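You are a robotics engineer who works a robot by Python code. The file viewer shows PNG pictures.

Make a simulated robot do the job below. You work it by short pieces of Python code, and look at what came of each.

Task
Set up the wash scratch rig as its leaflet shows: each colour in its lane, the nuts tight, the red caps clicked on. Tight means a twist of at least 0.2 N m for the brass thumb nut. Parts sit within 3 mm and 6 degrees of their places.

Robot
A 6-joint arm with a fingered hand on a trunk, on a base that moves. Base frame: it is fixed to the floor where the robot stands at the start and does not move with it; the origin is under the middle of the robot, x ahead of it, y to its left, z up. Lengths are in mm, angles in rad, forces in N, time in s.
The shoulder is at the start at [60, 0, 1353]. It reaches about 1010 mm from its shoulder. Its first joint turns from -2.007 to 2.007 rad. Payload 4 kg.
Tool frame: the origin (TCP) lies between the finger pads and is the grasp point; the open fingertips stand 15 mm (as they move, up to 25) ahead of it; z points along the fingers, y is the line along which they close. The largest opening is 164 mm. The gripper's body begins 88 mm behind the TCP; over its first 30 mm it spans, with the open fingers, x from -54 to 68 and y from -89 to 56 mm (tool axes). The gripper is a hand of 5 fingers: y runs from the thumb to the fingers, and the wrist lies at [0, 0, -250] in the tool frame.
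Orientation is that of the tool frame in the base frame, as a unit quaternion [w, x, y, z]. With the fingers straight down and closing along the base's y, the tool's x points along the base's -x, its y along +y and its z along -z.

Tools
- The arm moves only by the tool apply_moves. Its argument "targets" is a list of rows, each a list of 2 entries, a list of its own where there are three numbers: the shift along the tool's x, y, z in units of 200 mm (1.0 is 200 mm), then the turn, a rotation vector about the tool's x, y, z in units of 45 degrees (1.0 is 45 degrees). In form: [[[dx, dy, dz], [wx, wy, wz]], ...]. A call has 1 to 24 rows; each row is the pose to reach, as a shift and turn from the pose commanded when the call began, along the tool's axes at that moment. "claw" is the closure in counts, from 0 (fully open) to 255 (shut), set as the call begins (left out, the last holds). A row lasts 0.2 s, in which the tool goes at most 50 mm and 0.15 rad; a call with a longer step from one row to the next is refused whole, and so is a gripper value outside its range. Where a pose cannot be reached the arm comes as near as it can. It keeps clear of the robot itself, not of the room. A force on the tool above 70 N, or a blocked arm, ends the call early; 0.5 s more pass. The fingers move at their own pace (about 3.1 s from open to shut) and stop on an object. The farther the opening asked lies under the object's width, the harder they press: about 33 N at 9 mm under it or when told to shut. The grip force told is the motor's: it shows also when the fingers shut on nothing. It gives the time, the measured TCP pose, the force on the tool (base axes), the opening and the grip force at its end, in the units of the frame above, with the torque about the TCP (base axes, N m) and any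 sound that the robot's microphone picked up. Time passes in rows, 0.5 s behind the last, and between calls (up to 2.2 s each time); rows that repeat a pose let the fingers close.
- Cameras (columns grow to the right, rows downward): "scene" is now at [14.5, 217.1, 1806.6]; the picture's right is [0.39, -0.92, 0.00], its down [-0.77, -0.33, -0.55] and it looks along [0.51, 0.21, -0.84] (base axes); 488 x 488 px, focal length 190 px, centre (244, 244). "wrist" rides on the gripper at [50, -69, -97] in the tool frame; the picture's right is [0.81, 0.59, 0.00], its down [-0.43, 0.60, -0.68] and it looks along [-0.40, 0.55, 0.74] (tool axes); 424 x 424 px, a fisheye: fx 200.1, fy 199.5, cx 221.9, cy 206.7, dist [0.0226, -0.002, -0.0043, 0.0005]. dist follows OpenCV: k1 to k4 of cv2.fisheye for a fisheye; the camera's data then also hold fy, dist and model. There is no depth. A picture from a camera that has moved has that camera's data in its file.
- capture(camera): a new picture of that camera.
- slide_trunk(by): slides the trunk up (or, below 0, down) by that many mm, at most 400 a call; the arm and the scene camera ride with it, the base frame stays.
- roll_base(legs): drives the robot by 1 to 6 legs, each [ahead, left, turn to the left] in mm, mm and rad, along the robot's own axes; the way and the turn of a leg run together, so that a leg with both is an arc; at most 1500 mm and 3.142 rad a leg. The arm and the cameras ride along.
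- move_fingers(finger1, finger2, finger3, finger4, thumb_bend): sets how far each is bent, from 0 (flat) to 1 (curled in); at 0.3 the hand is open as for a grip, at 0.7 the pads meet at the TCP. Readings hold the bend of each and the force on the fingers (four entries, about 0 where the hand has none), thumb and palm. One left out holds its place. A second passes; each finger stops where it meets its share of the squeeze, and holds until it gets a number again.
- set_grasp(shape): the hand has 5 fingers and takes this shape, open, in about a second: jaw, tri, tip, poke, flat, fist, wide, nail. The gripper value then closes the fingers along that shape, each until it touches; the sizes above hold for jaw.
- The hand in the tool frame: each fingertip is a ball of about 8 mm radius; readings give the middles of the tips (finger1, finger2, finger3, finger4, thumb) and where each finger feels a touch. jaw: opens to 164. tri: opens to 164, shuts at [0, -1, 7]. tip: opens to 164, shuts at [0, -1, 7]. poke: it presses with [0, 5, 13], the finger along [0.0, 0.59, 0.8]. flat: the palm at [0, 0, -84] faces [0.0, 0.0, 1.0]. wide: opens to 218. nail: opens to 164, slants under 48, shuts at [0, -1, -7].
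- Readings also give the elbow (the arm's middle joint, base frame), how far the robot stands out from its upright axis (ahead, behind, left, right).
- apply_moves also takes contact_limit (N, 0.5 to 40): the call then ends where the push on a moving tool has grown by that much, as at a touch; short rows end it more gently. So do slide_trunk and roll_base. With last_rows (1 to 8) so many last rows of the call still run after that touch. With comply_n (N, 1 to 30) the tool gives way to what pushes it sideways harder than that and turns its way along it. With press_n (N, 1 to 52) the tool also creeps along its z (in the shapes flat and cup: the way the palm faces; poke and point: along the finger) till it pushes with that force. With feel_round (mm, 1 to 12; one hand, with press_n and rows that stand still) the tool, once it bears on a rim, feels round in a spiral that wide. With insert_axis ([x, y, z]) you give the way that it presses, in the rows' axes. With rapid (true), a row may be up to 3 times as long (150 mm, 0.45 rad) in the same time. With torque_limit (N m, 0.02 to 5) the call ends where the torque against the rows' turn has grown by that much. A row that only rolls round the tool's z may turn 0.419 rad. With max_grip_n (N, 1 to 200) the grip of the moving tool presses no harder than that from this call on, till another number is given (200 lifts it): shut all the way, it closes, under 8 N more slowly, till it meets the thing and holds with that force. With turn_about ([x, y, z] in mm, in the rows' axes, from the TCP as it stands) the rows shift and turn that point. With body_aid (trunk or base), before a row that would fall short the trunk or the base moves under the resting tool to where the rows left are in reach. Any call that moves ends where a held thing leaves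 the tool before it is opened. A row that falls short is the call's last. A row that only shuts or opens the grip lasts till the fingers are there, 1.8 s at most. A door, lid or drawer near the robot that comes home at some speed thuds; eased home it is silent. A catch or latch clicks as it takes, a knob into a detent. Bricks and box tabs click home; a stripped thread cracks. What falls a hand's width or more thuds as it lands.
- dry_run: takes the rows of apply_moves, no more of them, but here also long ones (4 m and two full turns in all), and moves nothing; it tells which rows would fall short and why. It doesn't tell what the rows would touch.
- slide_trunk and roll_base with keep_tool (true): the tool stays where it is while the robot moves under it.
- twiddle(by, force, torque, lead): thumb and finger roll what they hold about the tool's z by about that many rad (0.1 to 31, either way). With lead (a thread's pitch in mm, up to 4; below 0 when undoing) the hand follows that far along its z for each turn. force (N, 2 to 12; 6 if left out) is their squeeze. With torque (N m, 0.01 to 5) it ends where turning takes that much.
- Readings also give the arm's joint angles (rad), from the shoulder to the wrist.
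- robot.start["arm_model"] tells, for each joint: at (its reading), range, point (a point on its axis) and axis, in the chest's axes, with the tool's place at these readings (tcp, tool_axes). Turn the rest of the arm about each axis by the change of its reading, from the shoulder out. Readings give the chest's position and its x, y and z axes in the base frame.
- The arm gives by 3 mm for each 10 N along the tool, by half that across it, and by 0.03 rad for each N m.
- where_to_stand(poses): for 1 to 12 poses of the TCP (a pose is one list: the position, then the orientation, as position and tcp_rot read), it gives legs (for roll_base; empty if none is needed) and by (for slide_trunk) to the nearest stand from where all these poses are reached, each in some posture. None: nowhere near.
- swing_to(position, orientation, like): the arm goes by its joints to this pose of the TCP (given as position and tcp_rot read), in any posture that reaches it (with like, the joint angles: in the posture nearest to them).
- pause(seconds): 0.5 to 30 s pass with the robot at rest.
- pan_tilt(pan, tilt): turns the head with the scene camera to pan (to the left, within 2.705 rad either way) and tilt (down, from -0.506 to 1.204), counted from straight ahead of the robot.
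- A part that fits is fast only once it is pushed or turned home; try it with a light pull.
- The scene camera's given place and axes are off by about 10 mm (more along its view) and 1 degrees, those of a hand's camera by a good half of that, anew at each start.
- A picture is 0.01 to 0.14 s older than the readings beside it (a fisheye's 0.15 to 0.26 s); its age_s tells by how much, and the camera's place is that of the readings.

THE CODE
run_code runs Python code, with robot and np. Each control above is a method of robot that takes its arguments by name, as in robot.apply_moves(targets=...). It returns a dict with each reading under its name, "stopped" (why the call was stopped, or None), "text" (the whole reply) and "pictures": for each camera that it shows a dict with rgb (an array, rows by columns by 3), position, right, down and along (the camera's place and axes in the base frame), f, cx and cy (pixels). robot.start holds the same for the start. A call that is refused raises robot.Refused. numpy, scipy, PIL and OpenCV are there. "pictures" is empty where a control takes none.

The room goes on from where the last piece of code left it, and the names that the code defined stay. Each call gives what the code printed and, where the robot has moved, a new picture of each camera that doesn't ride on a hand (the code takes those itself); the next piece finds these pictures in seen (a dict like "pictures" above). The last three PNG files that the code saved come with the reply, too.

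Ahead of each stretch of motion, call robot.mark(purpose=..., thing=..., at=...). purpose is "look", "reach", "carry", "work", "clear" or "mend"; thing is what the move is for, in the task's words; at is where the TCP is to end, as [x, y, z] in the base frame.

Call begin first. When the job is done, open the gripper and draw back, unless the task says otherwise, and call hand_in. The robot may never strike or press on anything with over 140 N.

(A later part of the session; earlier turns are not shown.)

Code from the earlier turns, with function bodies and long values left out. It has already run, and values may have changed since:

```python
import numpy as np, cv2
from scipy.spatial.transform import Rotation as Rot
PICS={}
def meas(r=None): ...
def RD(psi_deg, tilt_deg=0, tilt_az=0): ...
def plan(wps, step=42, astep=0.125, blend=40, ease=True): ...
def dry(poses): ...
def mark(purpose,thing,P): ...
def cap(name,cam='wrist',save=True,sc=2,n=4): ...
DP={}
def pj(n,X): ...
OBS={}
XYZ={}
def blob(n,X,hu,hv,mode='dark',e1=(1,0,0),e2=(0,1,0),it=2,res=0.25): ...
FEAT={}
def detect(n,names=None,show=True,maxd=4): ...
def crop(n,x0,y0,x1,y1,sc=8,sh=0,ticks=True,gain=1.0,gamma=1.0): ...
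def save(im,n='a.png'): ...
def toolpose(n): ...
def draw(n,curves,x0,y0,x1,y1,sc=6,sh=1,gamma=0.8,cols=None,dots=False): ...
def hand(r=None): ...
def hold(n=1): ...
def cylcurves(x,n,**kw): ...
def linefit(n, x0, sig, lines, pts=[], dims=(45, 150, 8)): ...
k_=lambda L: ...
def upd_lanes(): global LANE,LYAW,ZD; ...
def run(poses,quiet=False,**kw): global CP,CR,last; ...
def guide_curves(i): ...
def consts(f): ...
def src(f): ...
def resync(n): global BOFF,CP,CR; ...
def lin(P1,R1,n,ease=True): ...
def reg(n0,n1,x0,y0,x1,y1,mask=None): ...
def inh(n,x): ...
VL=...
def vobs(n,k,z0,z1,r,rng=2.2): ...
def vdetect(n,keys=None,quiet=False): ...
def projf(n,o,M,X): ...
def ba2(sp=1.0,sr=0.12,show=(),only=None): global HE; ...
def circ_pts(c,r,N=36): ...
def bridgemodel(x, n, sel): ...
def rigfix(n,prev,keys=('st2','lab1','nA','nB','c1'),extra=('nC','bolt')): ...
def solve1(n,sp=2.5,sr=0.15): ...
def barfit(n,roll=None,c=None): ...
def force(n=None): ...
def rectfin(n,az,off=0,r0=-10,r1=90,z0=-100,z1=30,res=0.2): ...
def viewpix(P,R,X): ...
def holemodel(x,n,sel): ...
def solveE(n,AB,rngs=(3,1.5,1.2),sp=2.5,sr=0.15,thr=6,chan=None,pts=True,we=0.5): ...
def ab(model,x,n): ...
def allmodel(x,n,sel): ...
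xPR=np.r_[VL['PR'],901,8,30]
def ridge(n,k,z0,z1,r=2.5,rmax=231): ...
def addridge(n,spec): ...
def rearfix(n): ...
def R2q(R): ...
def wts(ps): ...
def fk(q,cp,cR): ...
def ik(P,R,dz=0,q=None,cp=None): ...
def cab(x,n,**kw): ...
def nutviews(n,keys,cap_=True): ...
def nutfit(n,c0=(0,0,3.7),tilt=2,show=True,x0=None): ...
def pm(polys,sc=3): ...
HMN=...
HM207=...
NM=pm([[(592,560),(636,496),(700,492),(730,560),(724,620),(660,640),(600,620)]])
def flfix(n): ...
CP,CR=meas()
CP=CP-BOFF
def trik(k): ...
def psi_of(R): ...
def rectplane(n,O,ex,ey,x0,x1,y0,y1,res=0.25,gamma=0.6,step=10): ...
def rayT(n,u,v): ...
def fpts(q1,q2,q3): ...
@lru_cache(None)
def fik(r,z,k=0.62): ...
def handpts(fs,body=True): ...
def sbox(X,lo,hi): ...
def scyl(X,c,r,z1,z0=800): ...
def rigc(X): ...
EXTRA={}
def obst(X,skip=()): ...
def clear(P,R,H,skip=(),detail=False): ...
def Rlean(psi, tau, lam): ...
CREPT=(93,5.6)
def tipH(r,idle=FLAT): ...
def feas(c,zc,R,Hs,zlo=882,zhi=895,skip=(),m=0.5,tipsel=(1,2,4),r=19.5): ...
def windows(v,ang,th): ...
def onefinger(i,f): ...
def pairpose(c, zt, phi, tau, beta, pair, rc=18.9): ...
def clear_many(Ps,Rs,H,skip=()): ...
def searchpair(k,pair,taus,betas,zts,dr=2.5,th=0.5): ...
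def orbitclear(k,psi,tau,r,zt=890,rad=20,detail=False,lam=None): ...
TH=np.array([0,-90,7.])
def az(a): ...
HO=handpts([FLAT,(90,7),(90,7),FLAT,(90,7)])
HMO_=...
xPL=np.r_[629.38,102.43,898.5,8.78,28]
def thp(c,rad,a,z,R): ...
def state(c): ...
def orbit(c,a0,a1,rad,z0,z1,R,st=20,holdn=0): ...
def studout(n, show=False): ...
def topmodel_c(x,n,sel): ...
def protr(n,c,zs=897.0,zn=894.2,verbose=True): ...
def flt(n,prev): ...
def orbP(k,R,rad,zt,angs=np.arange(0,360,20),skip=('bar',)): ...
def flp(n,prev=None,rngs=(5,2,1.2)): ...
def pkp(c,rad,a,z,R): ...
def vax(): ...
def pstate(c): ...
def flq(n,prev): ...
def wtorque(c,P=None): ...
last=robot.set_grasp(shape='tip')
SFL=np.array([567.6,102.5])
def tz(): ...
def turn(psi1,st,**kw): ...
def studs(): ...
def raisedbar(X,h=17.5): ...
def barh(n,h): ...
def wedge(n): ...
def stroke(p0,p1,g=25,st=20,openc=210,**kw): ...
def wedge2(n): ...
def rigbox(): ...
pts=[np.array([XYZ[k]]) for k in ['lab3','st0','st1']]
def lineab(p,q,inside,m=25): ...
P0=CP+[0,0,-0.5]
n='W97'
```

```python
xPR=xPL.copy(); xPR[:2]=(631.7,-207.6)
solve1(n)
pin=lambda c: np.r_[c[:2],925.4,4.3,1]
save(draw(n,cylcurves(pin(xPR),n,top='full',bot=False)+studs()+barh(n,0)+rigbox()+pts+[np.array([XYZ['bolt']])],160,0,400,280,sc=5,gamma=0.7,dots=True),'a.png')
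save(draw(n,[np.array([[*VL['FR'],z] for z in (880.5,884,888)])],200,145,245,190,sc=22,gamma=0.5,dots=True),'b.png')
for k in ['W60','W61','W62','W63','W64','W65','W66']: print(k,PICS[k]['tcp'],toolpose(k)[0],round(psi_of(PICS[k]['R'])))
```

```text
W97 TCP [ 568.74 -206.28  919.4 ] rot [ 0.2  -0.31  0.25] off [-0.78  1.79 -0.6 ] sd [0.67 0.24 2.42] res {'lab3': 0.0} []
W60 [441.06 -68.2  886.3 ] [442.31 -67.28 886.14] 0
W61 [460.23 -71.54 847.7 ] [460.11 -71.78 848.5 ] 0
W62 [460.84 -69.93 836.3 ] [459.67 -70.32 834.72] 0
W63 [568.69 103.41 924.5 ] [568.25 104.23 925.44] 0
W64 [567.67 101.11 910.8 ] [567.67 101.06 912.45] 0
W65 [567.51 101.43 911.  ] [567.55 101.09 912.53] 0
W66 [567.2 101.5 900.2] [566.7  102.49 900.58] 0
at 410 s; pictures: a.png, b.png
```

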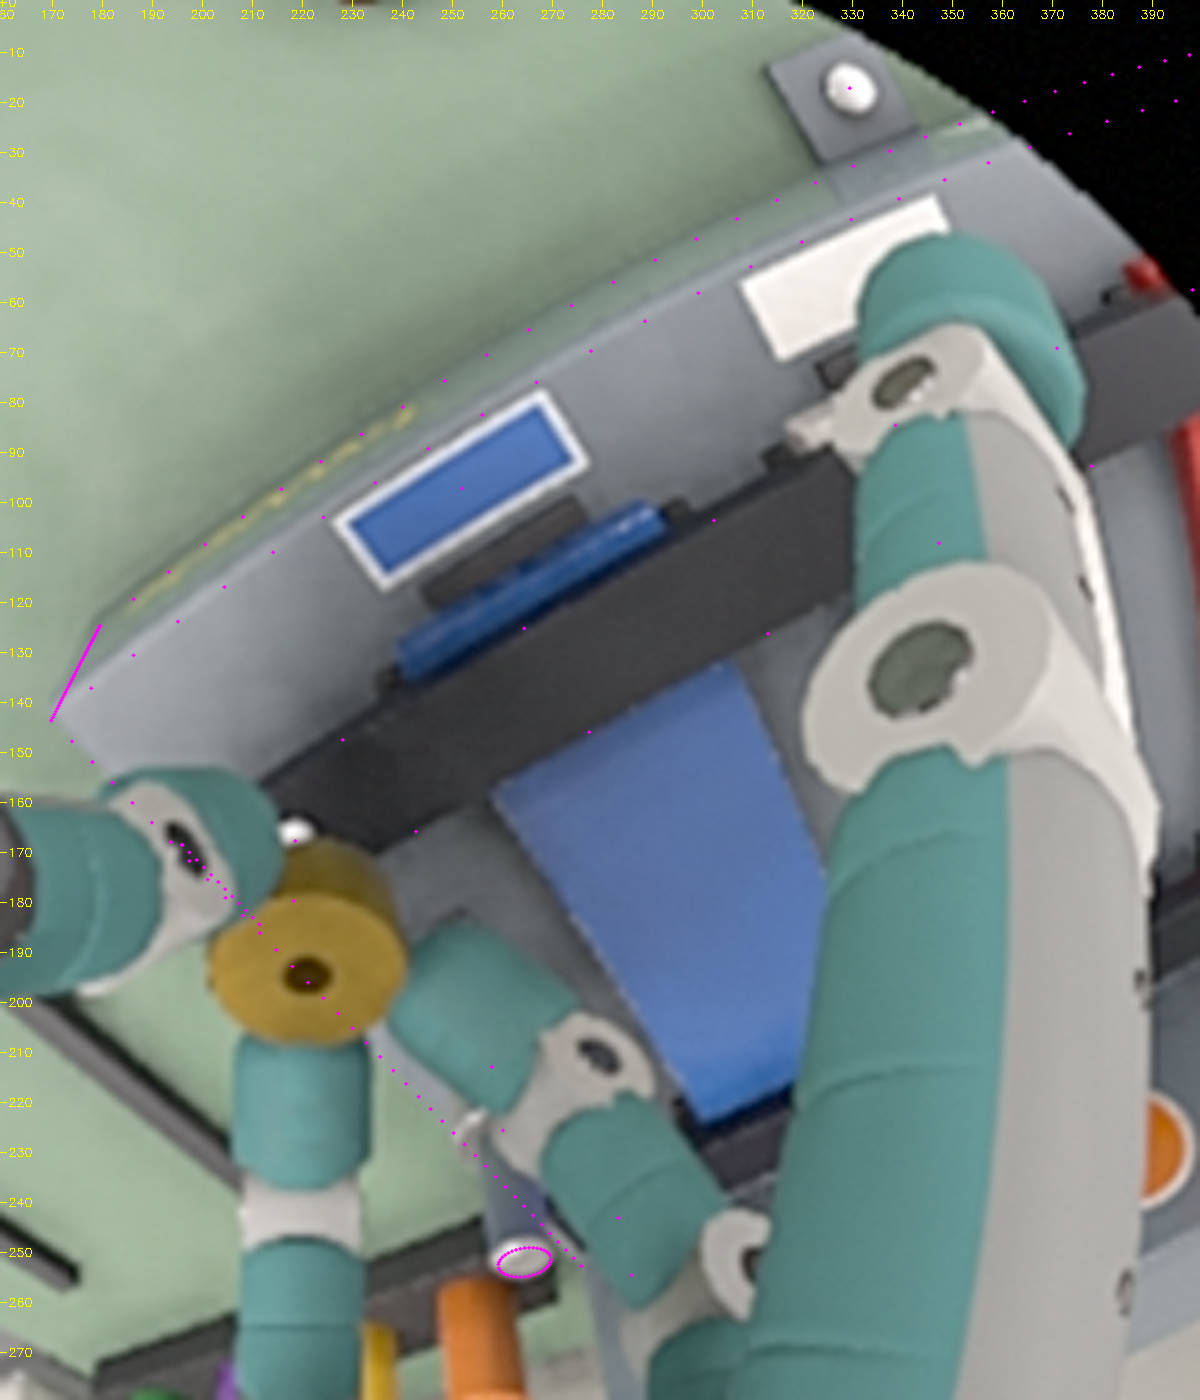

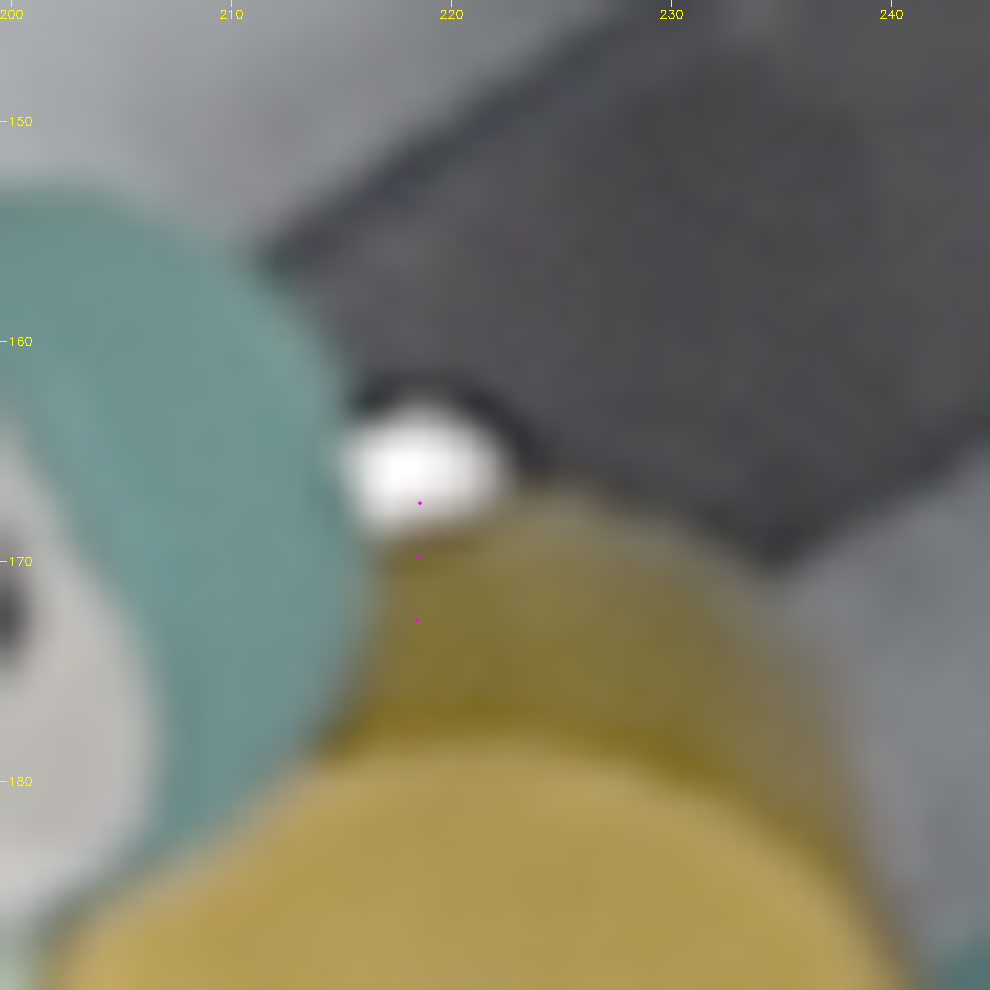

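```python
OBS['bolt'][n]=np.array([329.6,17.2])
print(len(OBS['bolt']))
solveE(n,[circ_pts(np.r_[631.7,-207.6,925.4],4.6,24)],rngs=(2,1.2))
x=nutfit(n,c0=(0.5,0.5,4),tilt=2)
resync(n)
P,R=toolpose(n); NH=R.T@(x[:3]-P); NX=x.copy()
```

```text
9
W97 TCP [ 568.79 -206.15  919.73] rot [ 0.11 -0.32  0.32] off [-0.73  1.93 -0.27] sd [0.24 0.17 0.24] edges 22 0.18 {'lab3': 0.1, 'bolt': 0.1}
x [ 569.31 -205.64  915.74   12.7    12.      0.      0.  ] sd [2.   2.   2.   0.05 0.1  2.   2.  ] [('W97', 0, None)]
  nut top in hand [0.5 0.5 4. ] hole [ 569.31 -205.64  915.74] bottom [ 569.31 -205.64  903.74]
resync [ 568.79 -206.15  919.73] BOFF [-0.21  0.07 -1.13]
at 410 s; pictures: a.png
```

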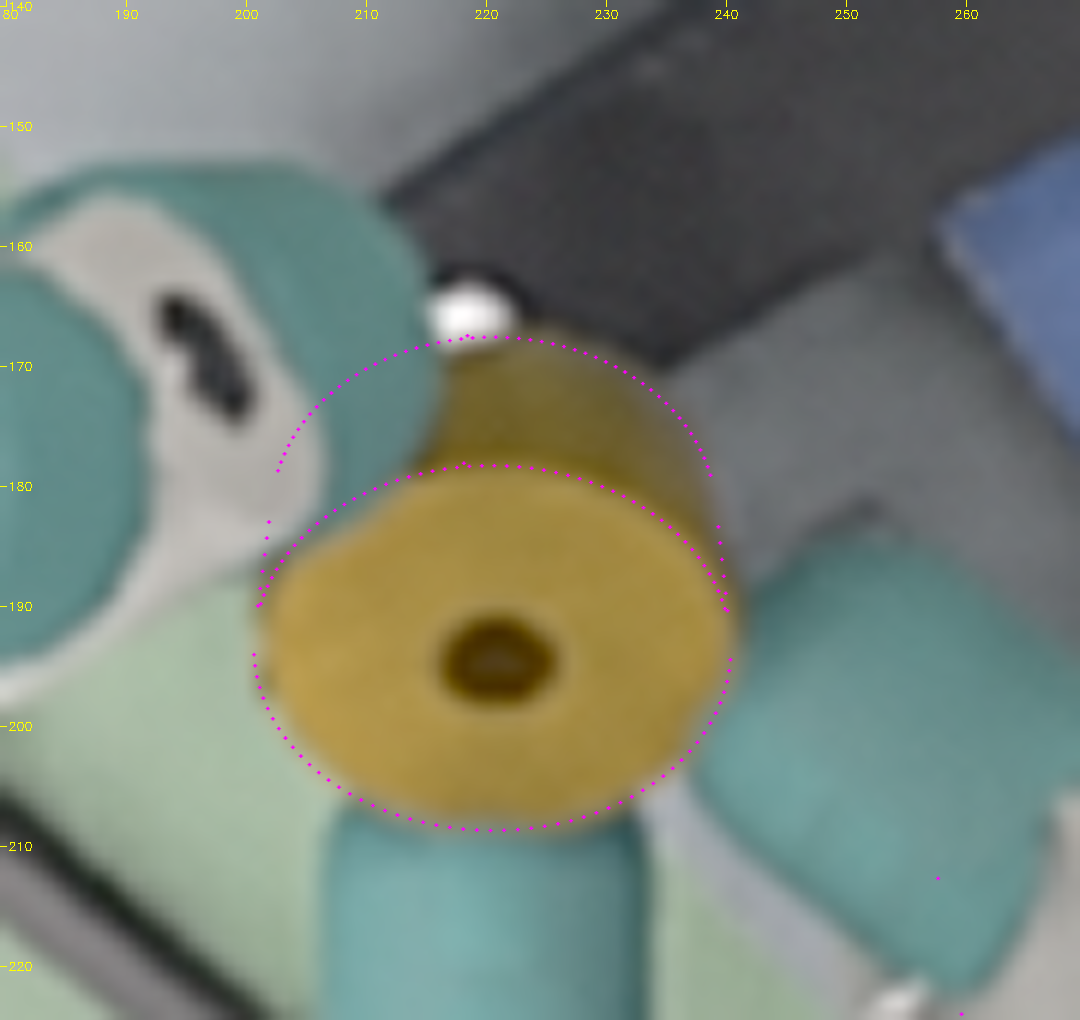

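```python
PICS[n]['mask']=HMN
x=nutfit(n,c0=(0.5,0.5,4),tilt=2,show=False)
P,R=toolpose(n); NH=R.T@(x[:3]-P); NX=x.copy()
ax=np.array([np.tan(np.radians(x[5])),np.tan(np.radians(x[6])),1]); bot=x[:3]-12*ax/np.linalg.norm(ax)
SFR=np.array([569.6,-208.0])
d=SFR-bot[:2]; print('shift',d)
ps=[(np.r_[CP[:2]+d,CP[2]-2],CR),(np.r_[CP[:2]+d,CP[2]-4],CR)]
run(ps+[ps[-1]])
cap('W98',save=False); n='W98'; DP[n]=DP['W97'].copy(); PICS[n]['mask']=NM
def frfix(n):
    detect(n,names=['lab3'],maxd=6)
    b=blob(n,XYZ['bolt'],6,6,'bright')
    if b is not None: OBS['bolt'][n]=b[0]
    PICS[n]['mask']=NM
    solveE(n,[circ_pts(np.r_[631.7,-207.6,925.4],4.6,24)],rngs=(3,1.5,1.2))
print(FEAT['lab3'])
frfix(n); P,R=toolpose(n); print('nut bottom',P+R@NH+(bot-x[:3]))
```

```text
x [ 569.22 -205.45  915.97   12.7    12.01    0.79   -0.24] sd [0.41 0.28 0.61 0.05 0.1  0.76 0.63] [('W97', 113, 0.25)]
  nut top in hand [0.68 0.41 3.77] hole [ 569.5  -205.4   915.97] bottom [ 569.05 -205.4   903.97]
shift [ 0.55 -2.6 ]
t 410.9  pos [ 570.08 -210.22  913.6 ] err [ 0.74 -1.48 -2.13] rerr [ 0.06  0.02 -0.06] F [ 0.04 -0.14 -0.5 ] Tq [ 0.02 -0.01  0.02] w 23.5 gf 9.5
   ['touch: [-, [8.7, 11.3, 5.6], [-8.0, 11.3, 6.0], -, [0.8, -12.1, 6.6]]']
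((536, -163.5, 855), 10, 24, 'sat')
W98 TCP [ 569.83 -210.93  917.18] rot [0.   0.04 0.03] off [ 0.49 -2.18  1.45] sd [0.25 0.17 0.31] edges 18 0.22 {'lab3': 0.1}
nut bottom [ 570.09 -210.18  901.42]
at 411 s; pictures: scene
```

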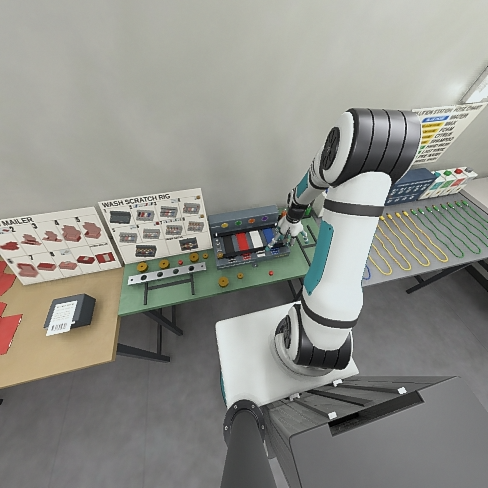

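```python
def bright(n,q,r=7):
    g=PICS[n]['f32'].mean(2); x0,y0=int(round(q[0])),int(round(q[1])); w=g[max(0,y0-r):y0+r+1,x0-r:x0+r+1]
    m=w>(w.max()+np.median(w))/2; yy,xx=np.nonzero(m); return np.array([xx.mean()+x0-r,yy.mean()+max(0,y0-r)])
print(bright('W97',OBS['bolt']['W97'],9))
q=pj(n,XYZ['bolt'][None])[0]; OBS['bolt'][n]=bright(n,q,9); print(q,OBS['bolt'][n])
def frfix(n):
    detect(n,names=['lab3'],maxd=6); PICS[n]['mask']=NM
    solveE(n,[circ_pts(np.r_[631.7,-207.6,925.4],4.6,24)],rngs=(3,1.5))
    q=pj(n,XYZ['bolt'][None])[0]
    if np.hypot(*(q-[221.9,206.7]))<221 and q[1]>5: OBS['bolt'][n]=bright(n,q,9)
    solveE(n,[circ_pts(np.r_[631.7,-207.6,925.4],4.6,24)],rngs=(1.5,1.2))
solveE(n,[circ_pts(np.r_[631.7,-207.6,925.4],4.6,24)],rngs=(3,1.5,1.2))
P,R=toolpose(n); print('nut bottom',P+R@NH+(bot-x[:3]))
save(draw(n,[circ_pts(np.r_[631.7,-207.6,925.4],4.6,24)[0]]+studs()+barh(n,0)+pts+[np.array([XYZ['bolt']])],160,0,400,280,sc=5,gamma=0.7,dots=True),'a.png')
```

```text
[330.18  16.57]
[334.39  14.67] [334.87  14.11]
W98 TCP [ 569.94 -210.92  916.87] rot [-0.11 -0.04  0.  ] off [ 0.6  -2.18  1.14] sd [0.24 0.17 0.26] edges 18 0.25 {'lab3': 0.2, 'bolt': 0.2}
nut bottom [ 570.2  -210.18  901.11]
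at 411 s; pictures: a.png
```

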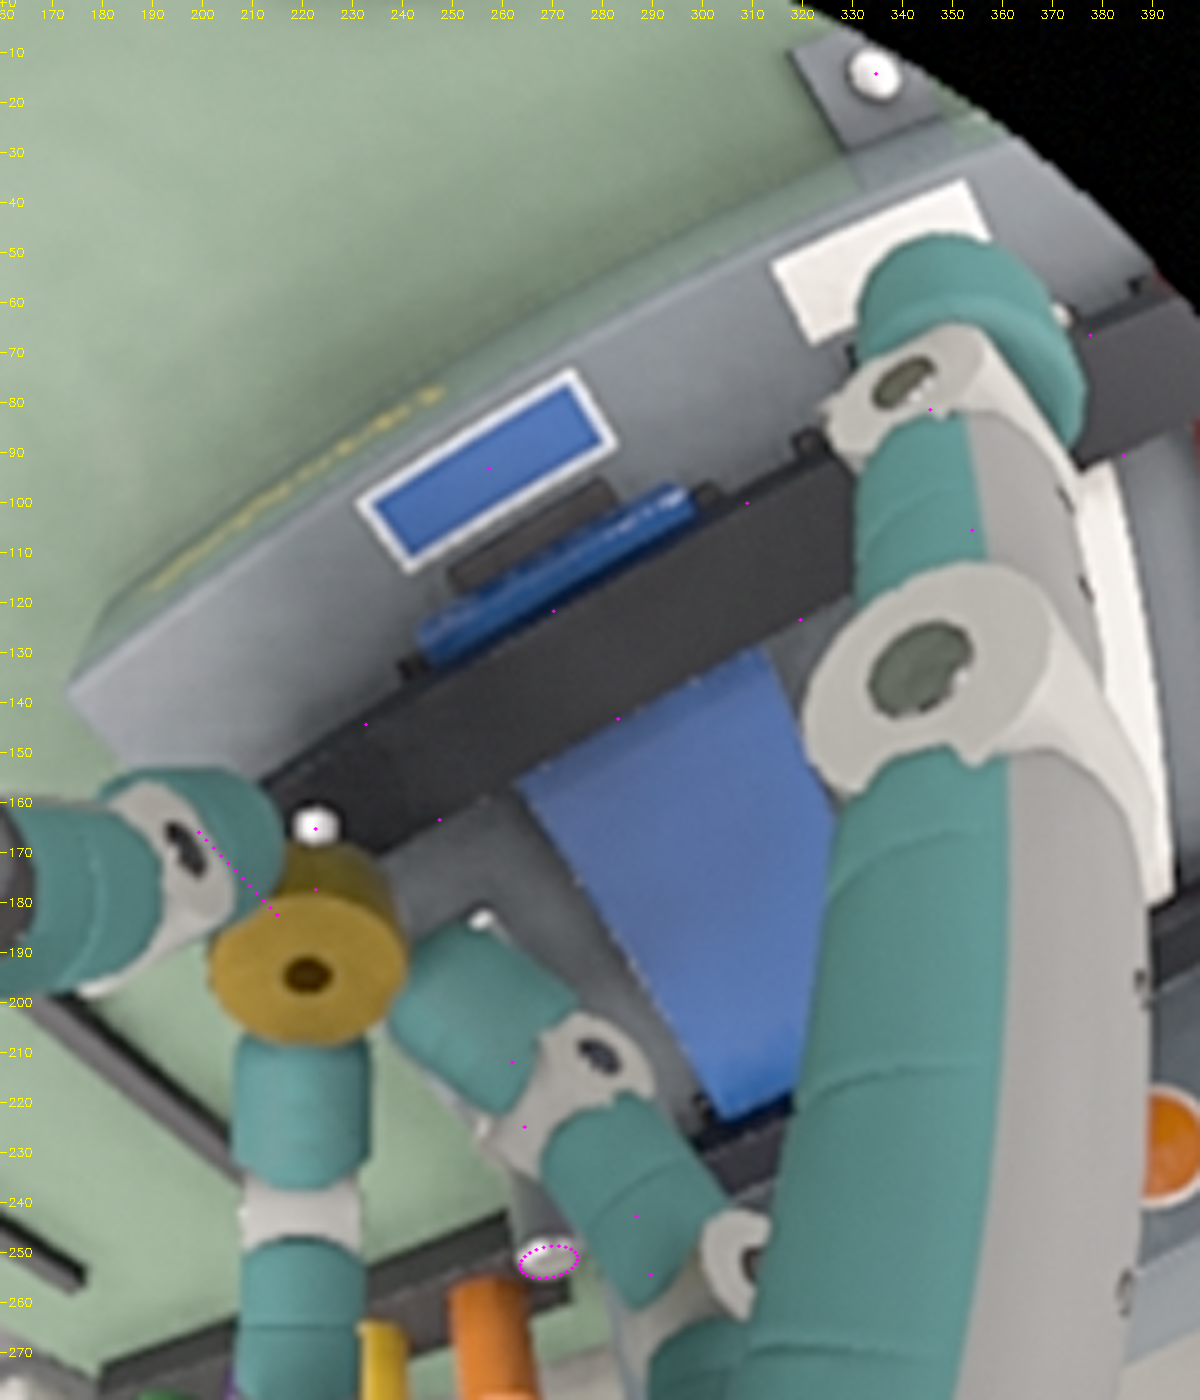

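```python
resync(n); d=np.array([-0.6,2.2]); P0=CP.copy()
ps=[(np.r_[P0[:2]+d,P0[2]-0.5],CR),(np.r_[P0[:2]+d,P0[2]-2],CR)]+[(np.r_[P0[:2]+d,P0[2]-2-2.5*i],CR) for i in range(1,8)]
run(ps,contact_limit=3)
cap('W99',save=False); n='W99'; DP[n]=np.zeros(6); frfix(n)
PICS[n]['mask']=HMN; x=nutfit(n,c0=NH,tilt=2)
```

```text
resync [ 569.94 -210.92  916.87] BOFF [ 0.14  0.7  -3.27]
t 413.2 STOP pos [ 568.69 -207.08  900.7 ] err [-0.65  1.65 -3.27] rerr [ 0.06  0.26 -0.57] F [-3.39 -1.6  -0.2 ] Tq [-0.02  0.03  0.03] w 23.4 gf 10.0
   ['touch: [-, [8.8, 11.1, 6.2], [-7.8, 10.7, 6.4], -, [-0.1, -13.0, 6.1]]', "stopped in row 9: the force on the tool changed by as much as was asked; the commanded pose now lies on the row's line, as far along as the tool got"]
W99 TCP [ 569.16 -208.63  901.35] rot [ 0.05  0.25 -0.49] off [-0.18  0.1  -2.62] sd [0.22 0.16 0.27] edges 21 0.46 {'lab3': 0.1}
W99 TCP [ 569.22 -208.64  901.02] rot [ 0.05  0.23 -0.5 ] off [-0.12  0.08 -2.96] sd [0.22 0.16 0.25] edges 15 0.22 {'lab3': 0.1}
x [ 568.81 -207.7   898.33   12.7    12.04    0.69   -2.25] sd [0.34 0.25 0.53 0.05 0.1  0.7  0.55] [('W99', 111, 0.16)]
  nut top in hand [ 0.94 -0.42  2.68] hole [ 567.98 -207.62  898.33] bottom [ 568.67 -207.23  886.34]
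at 413 s; pictures: scene, a.png
```

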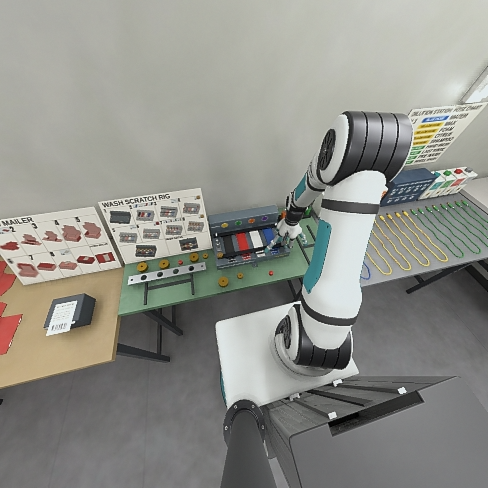

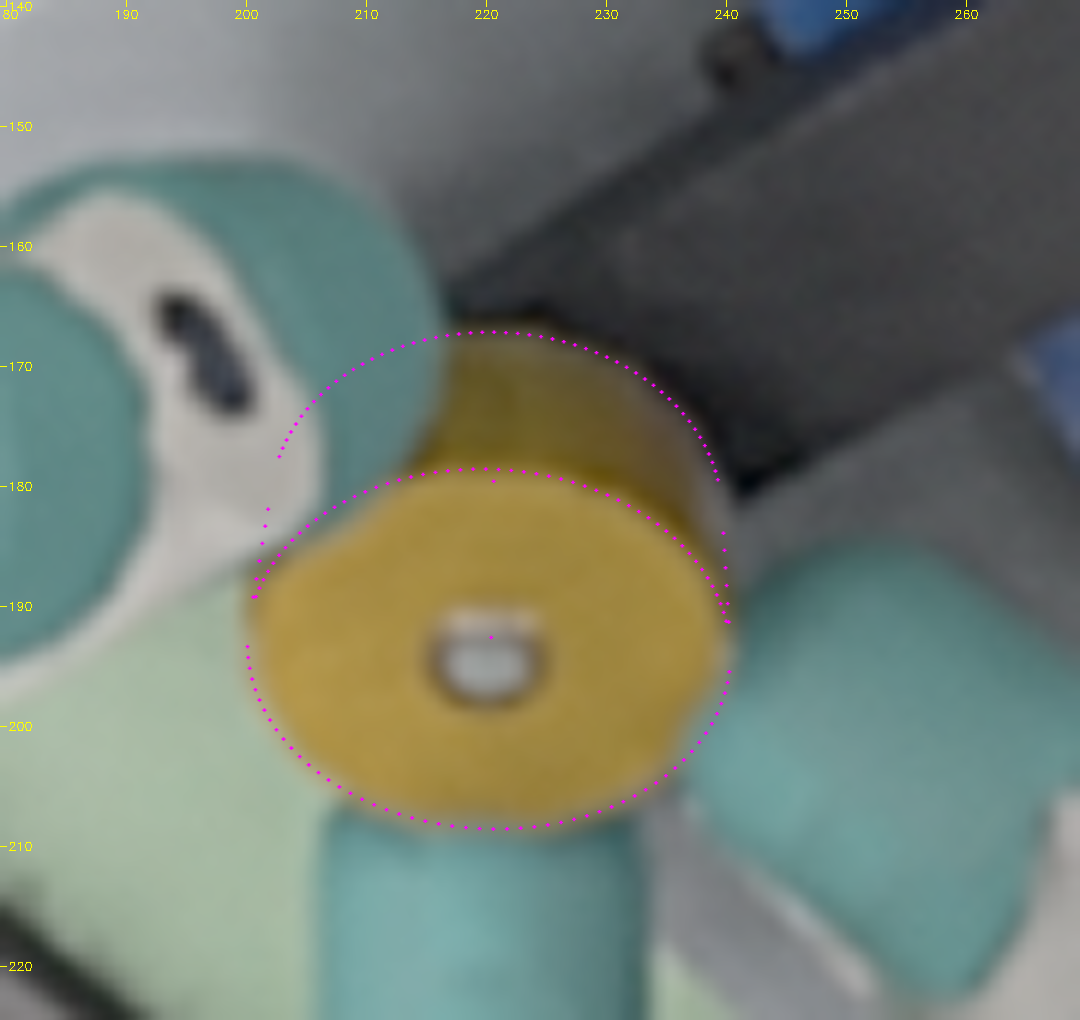

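```python
resync(n)
RO=PICS['W75']['cr'].copy(); print(psi_of(RO),np.degrees(np.arccos(-RO[2,2])),TH)
print(np.degrees(Rot.from_matrix(Rlean(-75,18,105).T@RO).magnitude()))
SFR=np.array([569.0,-207.9])
EXTRA['nutFR']=lambda X: scyl(X,SFR,12.7,897)
print([ (a,clear(*thp(SFR,15,a,890.5,RO),HO,skip=('nutFR','studFR','bar'),detail=8)) for a in range(0,360,45)])
print(clear(CP,CR,tipH(23),skip=('nutFR','studFR'),detail=8))
Ps,_=thp(SFR,27,180,894,RO)
wp=[(np.r_[CP[:2],950],None),(Ps+[0,0,35],RO),(Ps,RO)]
ps=plan(wp,blend=20)
print([(round(clear(P,R,tipH(23),skip=('nutFR','studFR'))),round(clear(P,R,HO))) for P,R in ps]); dry(ps)
```

```text
resync [ 569.22 -208.64  901.02] BOFF [-0.53  1.57 -0.32]
-75.3588410536256 18.45137903669668 [  0. -90.   7.]
0.5654791543906529
[(0, {}), (45, {}), (90, {}), (135, {}), (180, {}), (225, {}), (270, {}), (315, {})]
{'bar': (7.7, 'f3D')}
[(22, 29), (31, 35), (31, 27), (32, 22), (35, 22), (40, 29), (47, 41), (55, 54), (48, 48), (37, 37), (30, 30), (29, 29), (33, 23), (23, 8), (17, 6)]
every row is in reach
fingertips at the last pose, as now bent (base frame): [[679.0, 132.0, 917.0], [651.0, 37.0, 927.0], [635.0, 22.0, 927.0], [547.0, -6.0, 914.0], [620.0, 51.0, 916.0]]
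at 413 s; pictures: scene
```

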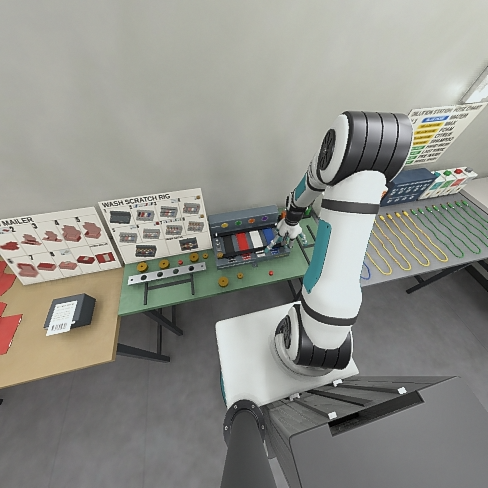

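```python
mark('work','brass thumb nut',thp(SFR,15,180,891,RO)[0])
run(hold(1),claw=207,quiet=True)
wp=[(np.r_[CP[:2],940],None),(Ps+[0,0,25],RO),(Ps,RO)]
ps=plan(wp,blend=20)
print([(round(clear(P,R,tipH(23),skip=('nutFR','studFR'))),round(clear(P,R,HO))) for P,R in ps])
run(ps+[ps[-1]],claw=0); hand()
cap('W100',sc=3)
```

```text
[(22, 29), (25, 31), (24, 22), (25, 15), (28, 15), (33, 23), (41, 35), (50, 49), (44, 44), (31, 31), (23, 23), (21, 21), (26, 17), (22, 8), (17, 6)]
t 417.6  pos [ 565.25 -287.8   928.1 ] err [ 2.24  0.56 -1.02] rerr [ 0.16 -0.02  0.35] F [ 0.26 -0.15  0.3 ] Tq [-0.03  0.02 -0.03] w 163.4 gf 0.1
tips [[112.5, -35.8, -11.7], [53.5, 72.7, 6.9], [-52.9, 72.7, 6.5], [-111.6, -36.1, -10.6], [0.4, -89.7, 6.8]] bend [0.0, 0.3, 0.3, 0.0, 0.3] ff [0.1, 0.0, 0.0, 0.0, 0.1, 0.0]
at 418 s; pictures: scene, W100.png
```

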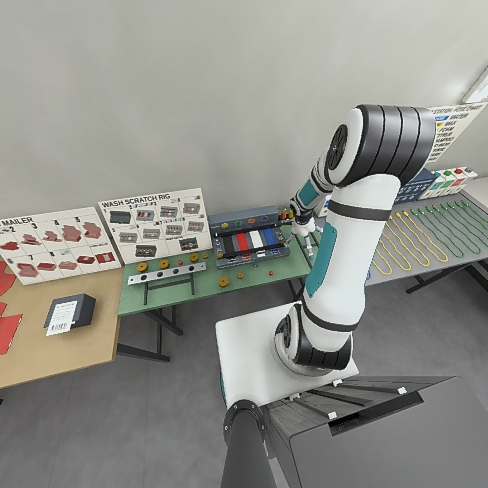

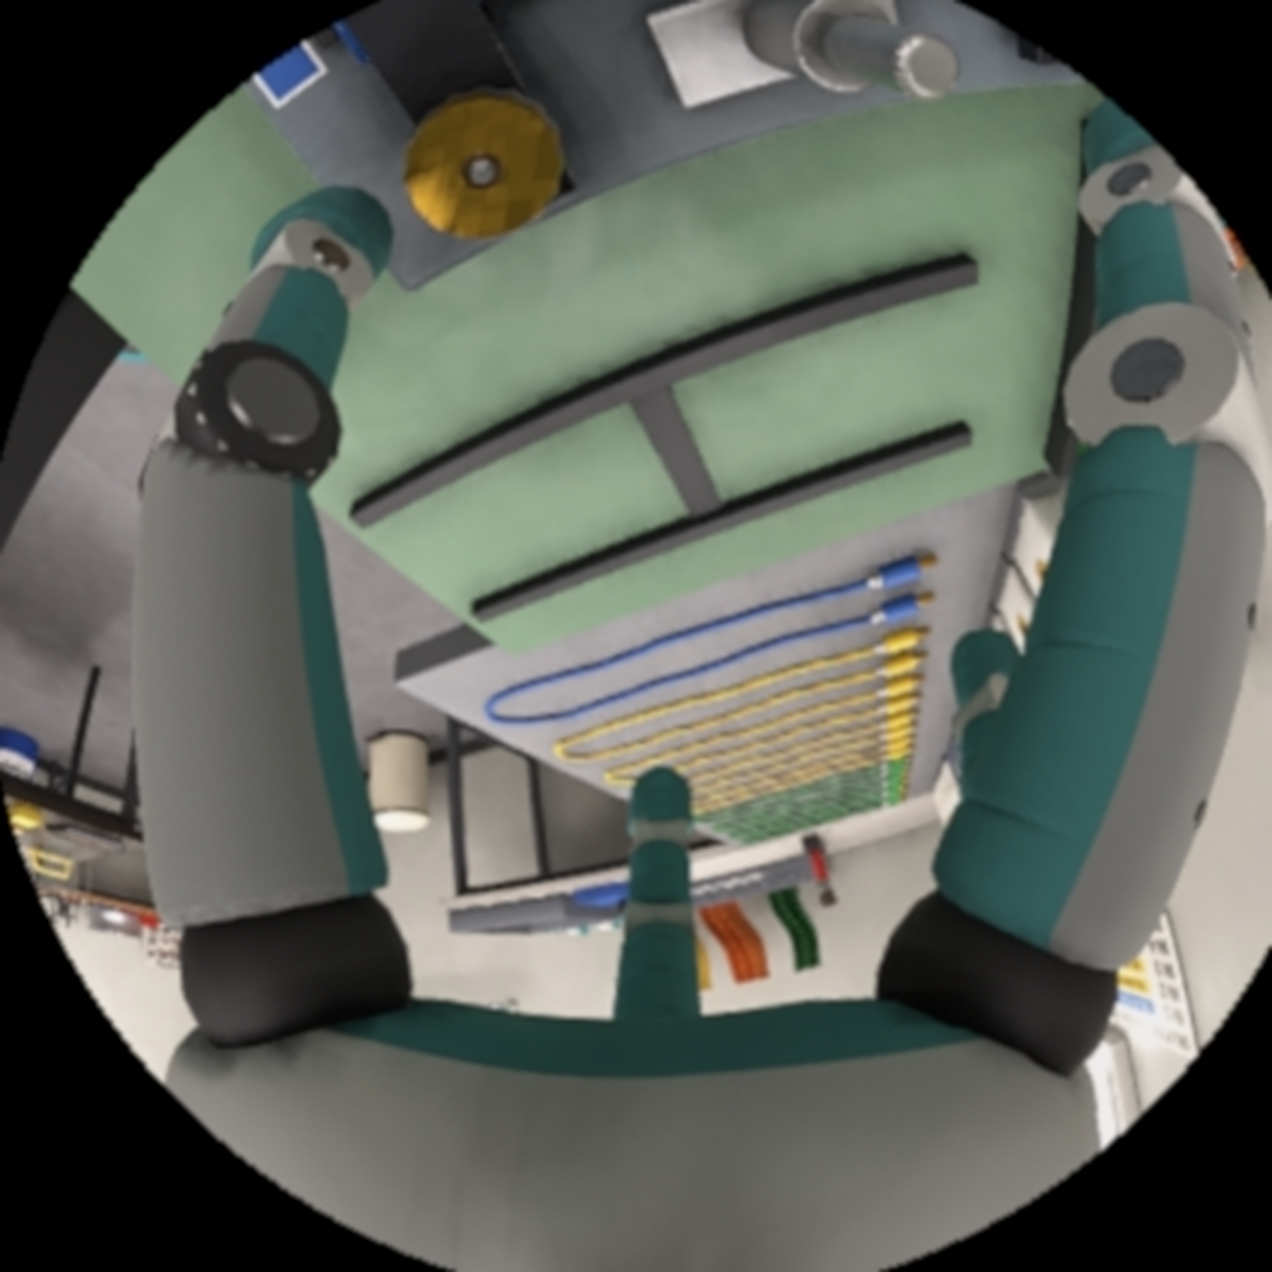

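```python
n='W100'; DP[n]=np.zeros(6); PICS[n]['mask']=HMO_
print(CP,psi_of(CR),last['time'])
def frfix2(n,zn):
    solveE(n,[circ_pts(np.r_[631.7,-207.6,925.4],4.3,24),circ_pts(np.r_[SFR,zn],12.7,48),circ_pts(np.r_[631.7,-207.6,898.5],8.8,24)],rngs=(5,3,1.5,1.2),pts=False)
frfix2(n,897)
save(draw(n,[circ_pts(np.r_[631.7,-207.6,925.4],4.3,24)[0],circ_pts(np.r_[SFR,897],12.7,48)[0],circ_pts(np.r_[631.7,-207.6,898.5],8.8,24)[0]]+studs()+rigbox(),80,0,330,110,sc=6,gamma=0.6,dots=True),'a.png')
s,x=protr(n,SFR,zn=897)
P,R=toolpose(n); print('thumb',P+R@np.array(last['fingertips'][4]))
```

```text
[ 563.01 -288.36  929.12] -75.3588410536256 417.6
W100 TCP [ 563.71 -287.76  933.47] rot [0.2  0.01 0.41] off [0.71 0.61 4.35] sd [0.17 0.12 0.26] edges 76 0.35 {}
W100 stud [ 568.87 -207.97  897.      2.05] nut top [ 568.87 -207.97  896.17   12.66] protrusion 0.83
thumb [ 542.56 -207.44  898.92]
at 418 s; pictures: a.png
```

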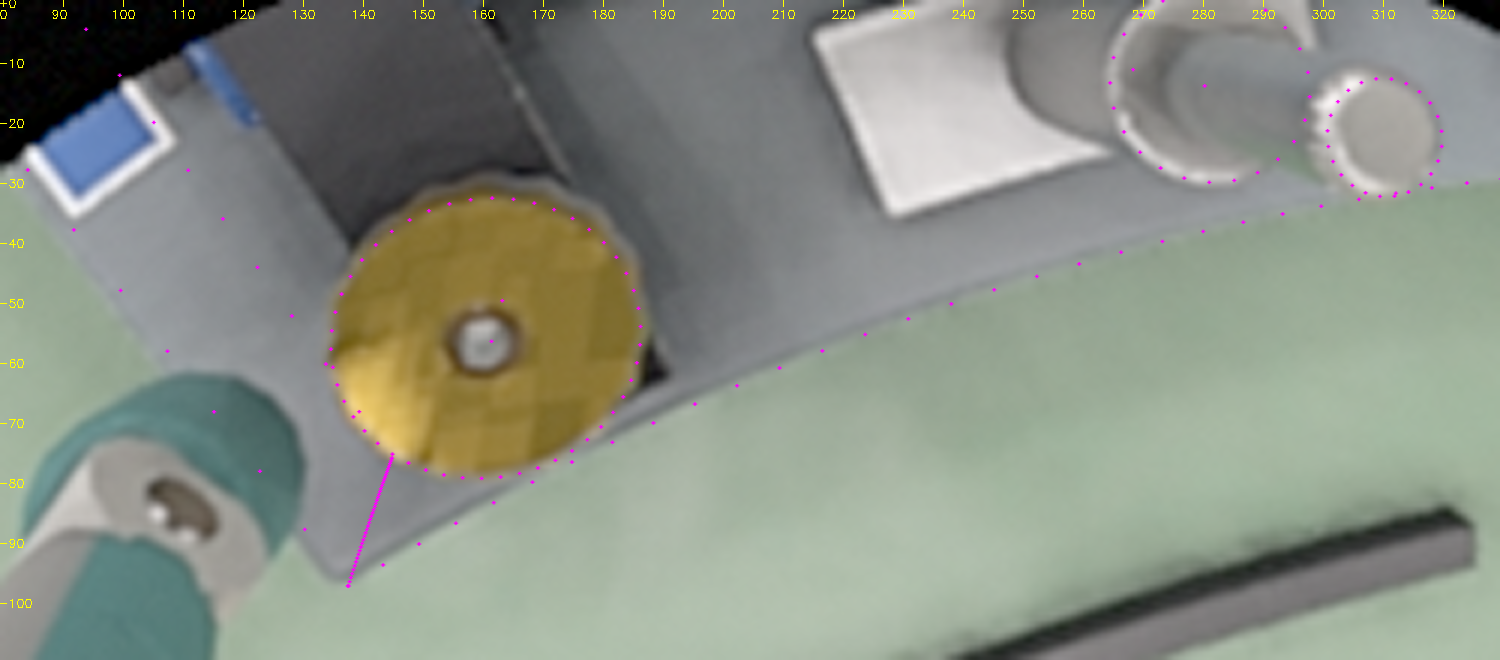

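```python
for k in ['W72','W73','W74','W75','W76','W77','W78','W79','W86','W89','W91','W92','W93','W94','W97','W98','W99','W100']:
    P,R=toolpose(k); print(k,'read',PICS[k]['tcp'],'vis-read',P-PICS[k]['tcp'],'cmd-read',PICS[k]['cp']-PICS[k]['tcp'],'thumb z',(P+R@np.array(PICS[k]['read']['fingertips'][4]))[2].round(1))
```

```text
W72 read [579.19  57.2  925.9 ] vis-read [-0.66  0.11 -0.86] cmd-read [ 1.3  -2.44 -0.93] thumb z 890.0
W73 read [586.07  38.59 925.1 ] vis-read [-0.65 -1.54 -0.8 ] cmd-read [-1.89  0.35  0.52] thumb z 890.4
W74 read [595.18   2.97 926.5 ] vis-read [-1.71 -0.42  0.03] cmd-read [-2.33  3.62 -0.88] thumb z 891.9
W75 read [586.39  36.78 924.2 ] vis-read [-1.43 -0.65 -1.2 ] cmd-read [-1.82  0.72  1.42] thumb z 888.6
W76 read [586.88  37.41 925.9 ] vis-read [-0.18 -0.94 -0.9 ] cmd-read [-2.18 -0.4   0.22] thumb z 890.9
W77 read [585.92  36.58 925.1 ] vis-read [-1.   -0.8  -1.31] cmd-read [-1.1  -0.06  0.52] thumb z 889.9
W78 read [584.88  33.83 925.  ] vis-read [1.27 0.04 0.61] cmd-read [-0.65  2.    0.62] thumb z 893.4
W79 read [581.36  43.01 949.9 ] vis-read [-0.22 -0.89 -0.3 ] cmd-read [-0.23  2.33 -0.28] thumb z 943.7
W86 read [567.82 101.95 908.1 ] vis-read [ 0.2  -0.38 -0.19] cmd-read [0.18 0.35 5.9 ] thumb z 905.1
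W89 read [567.29 104.59 906.6 ] vis-read [ 0.97 -0.26  3.  ] cmd-read [ 0.31 -2.09  1.4 ] thumb z 902.5
W91 read [567.51 102.6  896.3 ] vis-read [ 0.73 -0.72  1.02] cmd-read [-0.01 -0.1   1.2 ] thumb z 890.1
W92 read [568.66 101.8  894.  ] vis-read [-0.01  1.78  1.43] cmd-read [-0.96  0.75  2.  ] thumb z 890.6
W93 read [569.53 105.23 895.4 ] vis-read [0.33 0.48 0.3 ] cmd-read [-1.83 -2.68  0.6 ] thumb z 890.4
W94 read [ 482.24 -217.22  859.1 ] vis-read [-0.05 -2.37  0.95] cmd-read [1.6  0.22 1.8 ] thumb z 853.1
W97 read [ 568.58 -206.08  918.6 ] vis-read [ 0.21 -0.07  1.13] cmd-read [ 0.94 -1.99  1.4 ] thumb z 912.9
W98 read [ 570.08 -210.22  913.6 ] vis-read [-0.14 -0.7   3.27] cmd-read [-0.74  1.48  2.13] thumb z 910.1
W99 read [ 568.69 -207.08  900.7 ] vis-read [ 0.53 -1.57  0.32] cmd-read [ 0.65 -1.65  3.27] thumb z 894.3
W100 read [ 565.25 -287.8   928.1 ] vis-read [-1.54  0.05  5.37] cmd-read [-2.24 -0.56  1.02] thumb z 898.9
at 418 s; pictures: none, as the robot has not moved
```

```python
def settle(s=0.5):
    global last
    last=robot.pause(seconds=s); return last
settle(); print(meas()[0],last['time'])
cap('W101',save=False); n='W101'; DP[n]=np.zeros(6); PICS[n]['mask']=HMO_
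frfix2(n,897); s,x=protr(n,SFR,zn=897)
P,R=toolpose(n); print('thumb',P+R@np.array(last['fingertips'][4]),P-PICS[n]['tcp'])
```

```text
[ 565.03 -287.79  928.5 ] 418.1
W101 TCP [ 563.39 -287.97  930.31] rot [0.25 0.02 0.37] off [0.38 0.4  1.18] sd [0.16 0.11 0.25] edges 73 0.31 {}
W101 stud [ 568.88 -208.03  897.      2.04] nut top [ 568.88 -208.03  896.44   12.74] protrusion 0.56
thumb [ 542.29 -207.6   895.82] [-1.64 -0.18  1.81]
at 418 s; pictures: scene
```

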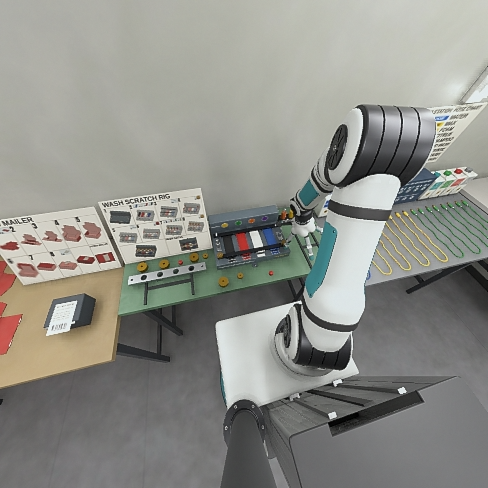

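```python
resync(n); SFR=np.array([568.9,-208.0])
ps=[thp(SFR,21,178,893.7,RO),thp(SFR,17,170,893.5,RO)]
N=36
ps+=[thp(SFR,15,170-(710)*i/N,893.5-1.5*i/N,RO) for i in range(1,N+1)]
run(ps,quiet=True); state(SFR)
cap('W102',save=False); n='W102'; DP[n]=DP['W101'].copy(); PICS[n]['mask']=HMO_
save(np.hstack([crop('W101',100,10,200,100,sc=7,gamma=0.6),crop(n,100,10,200,100,sc=7,gamma=0.6)]),'a.png')
s,x=protr(n,SFR,zn=895.5)
```

```text
resync [ 563.39 -287.97  930.31] BOFF [ 1.64  0.18 -1.81]
  tip r 20.7 az 155.1 z 891.4 defl [-0.1 -7.  -3.5] N 1.3 T -0.1 Fz 1.4 torque -0.002 touch [None, None, None, None, [4.4, -93.1, 2.9]]
W102 stud [ 569.14 -206.19  897.      2.23] nut top [ 569.14 -206.18  893.32   12.99] protrusion 3.68
at 427 s; pictures: scene, a.png
```

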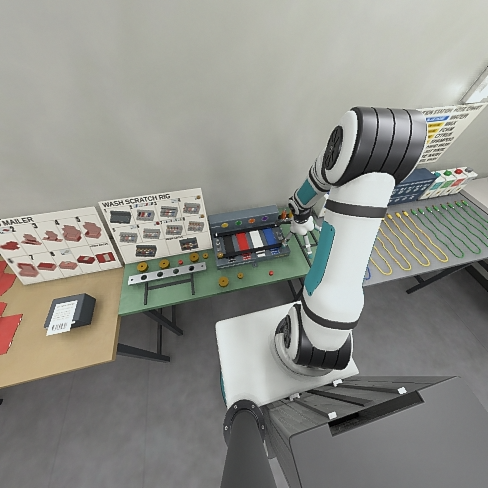

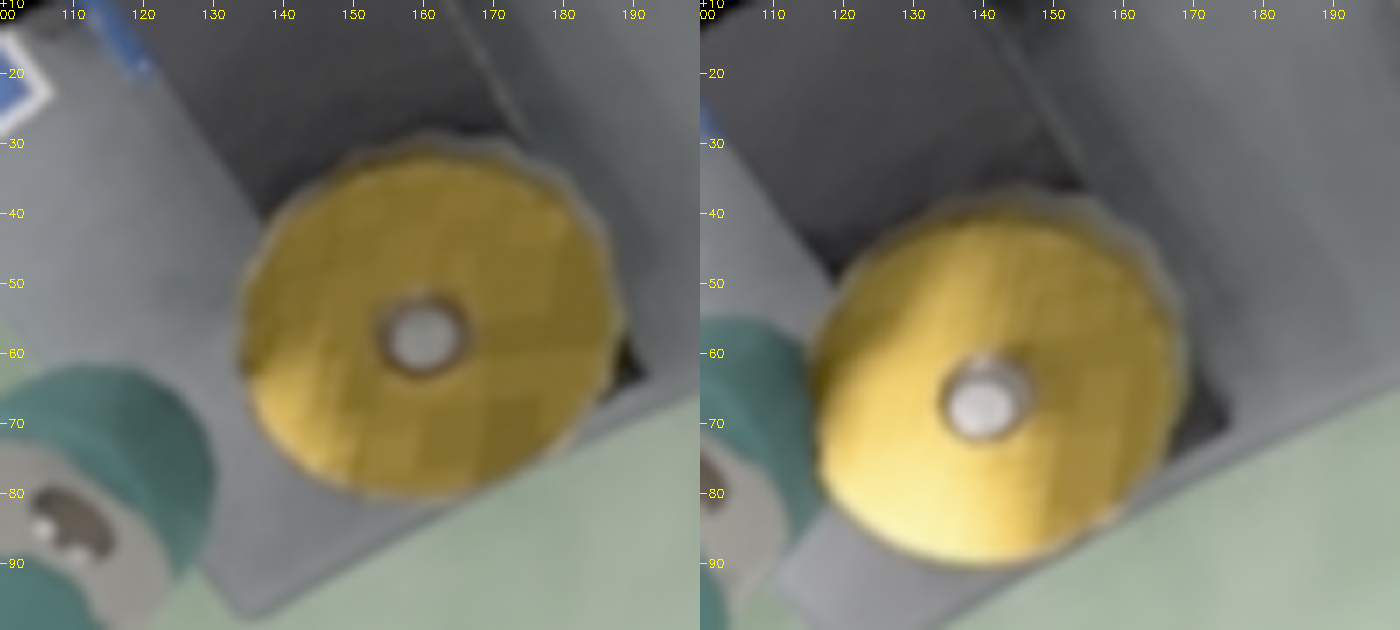

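```python
orbit(SFR,180,180-720,15,892,891,RO); state(SFR)
cap('W103',save=False); n='W103'; DP[n]=DP['W101'].copy(); PICS[n]['mask']=HMO_
save(np.hstack([crop('W102',100,10,200,100,sc=7,gamma=0.6),crop(n,100,10,200,100,sc=7,gamma=0.6)]),'a.png')
s,x=protr(n,SFR+[0,1.5],zn=893)
for k in ['W72','W73','W75','W76','W77','W78']:
    protr(k,SFL,zn=893)
```

```text
tip r 20.2 az -154.2 z 889.1 defl [-0.7  4.7  1.3] N 9.6 T 8.9 Fz 3.1 torque 0.113 touch [None, None, None, None, [4.6, -88.7, 0.8]]
W103 stud [ 568.45 -207.02  897.      2.28] nut top [ 568.45 -207.02  895.18   12.91] protrusion 1.82
W72 stud [568.03 102.83 897.     1.88] nut top [568.03 102.83 895.05  12.56] protrusion 1.95
W73 stud [568.43 102.25 897.     1.92] nut top [568.43 102.25 894.89  12.39] protrusion 2.11
W75 stud [568.39 102.29 897.     1.86] nut top [568.39 102.28 894.15  12.42] protrusion 2.85
W76 stud [568.32 102.22 897.     1.86] nut top [568.32 102.22 893.4   12.43] protrusion 3.60
W77 stud [568.18 102.14 897.     1.87] nut top [568.18 102.14 892.93  12.44] protrusion 4.07
W78 stud [568.64 101.85 897.     1.85] nut top [568.65 101.85 892.84  12.59] protrusion 4.16
at 435 s; pictures: scene, a.png
```

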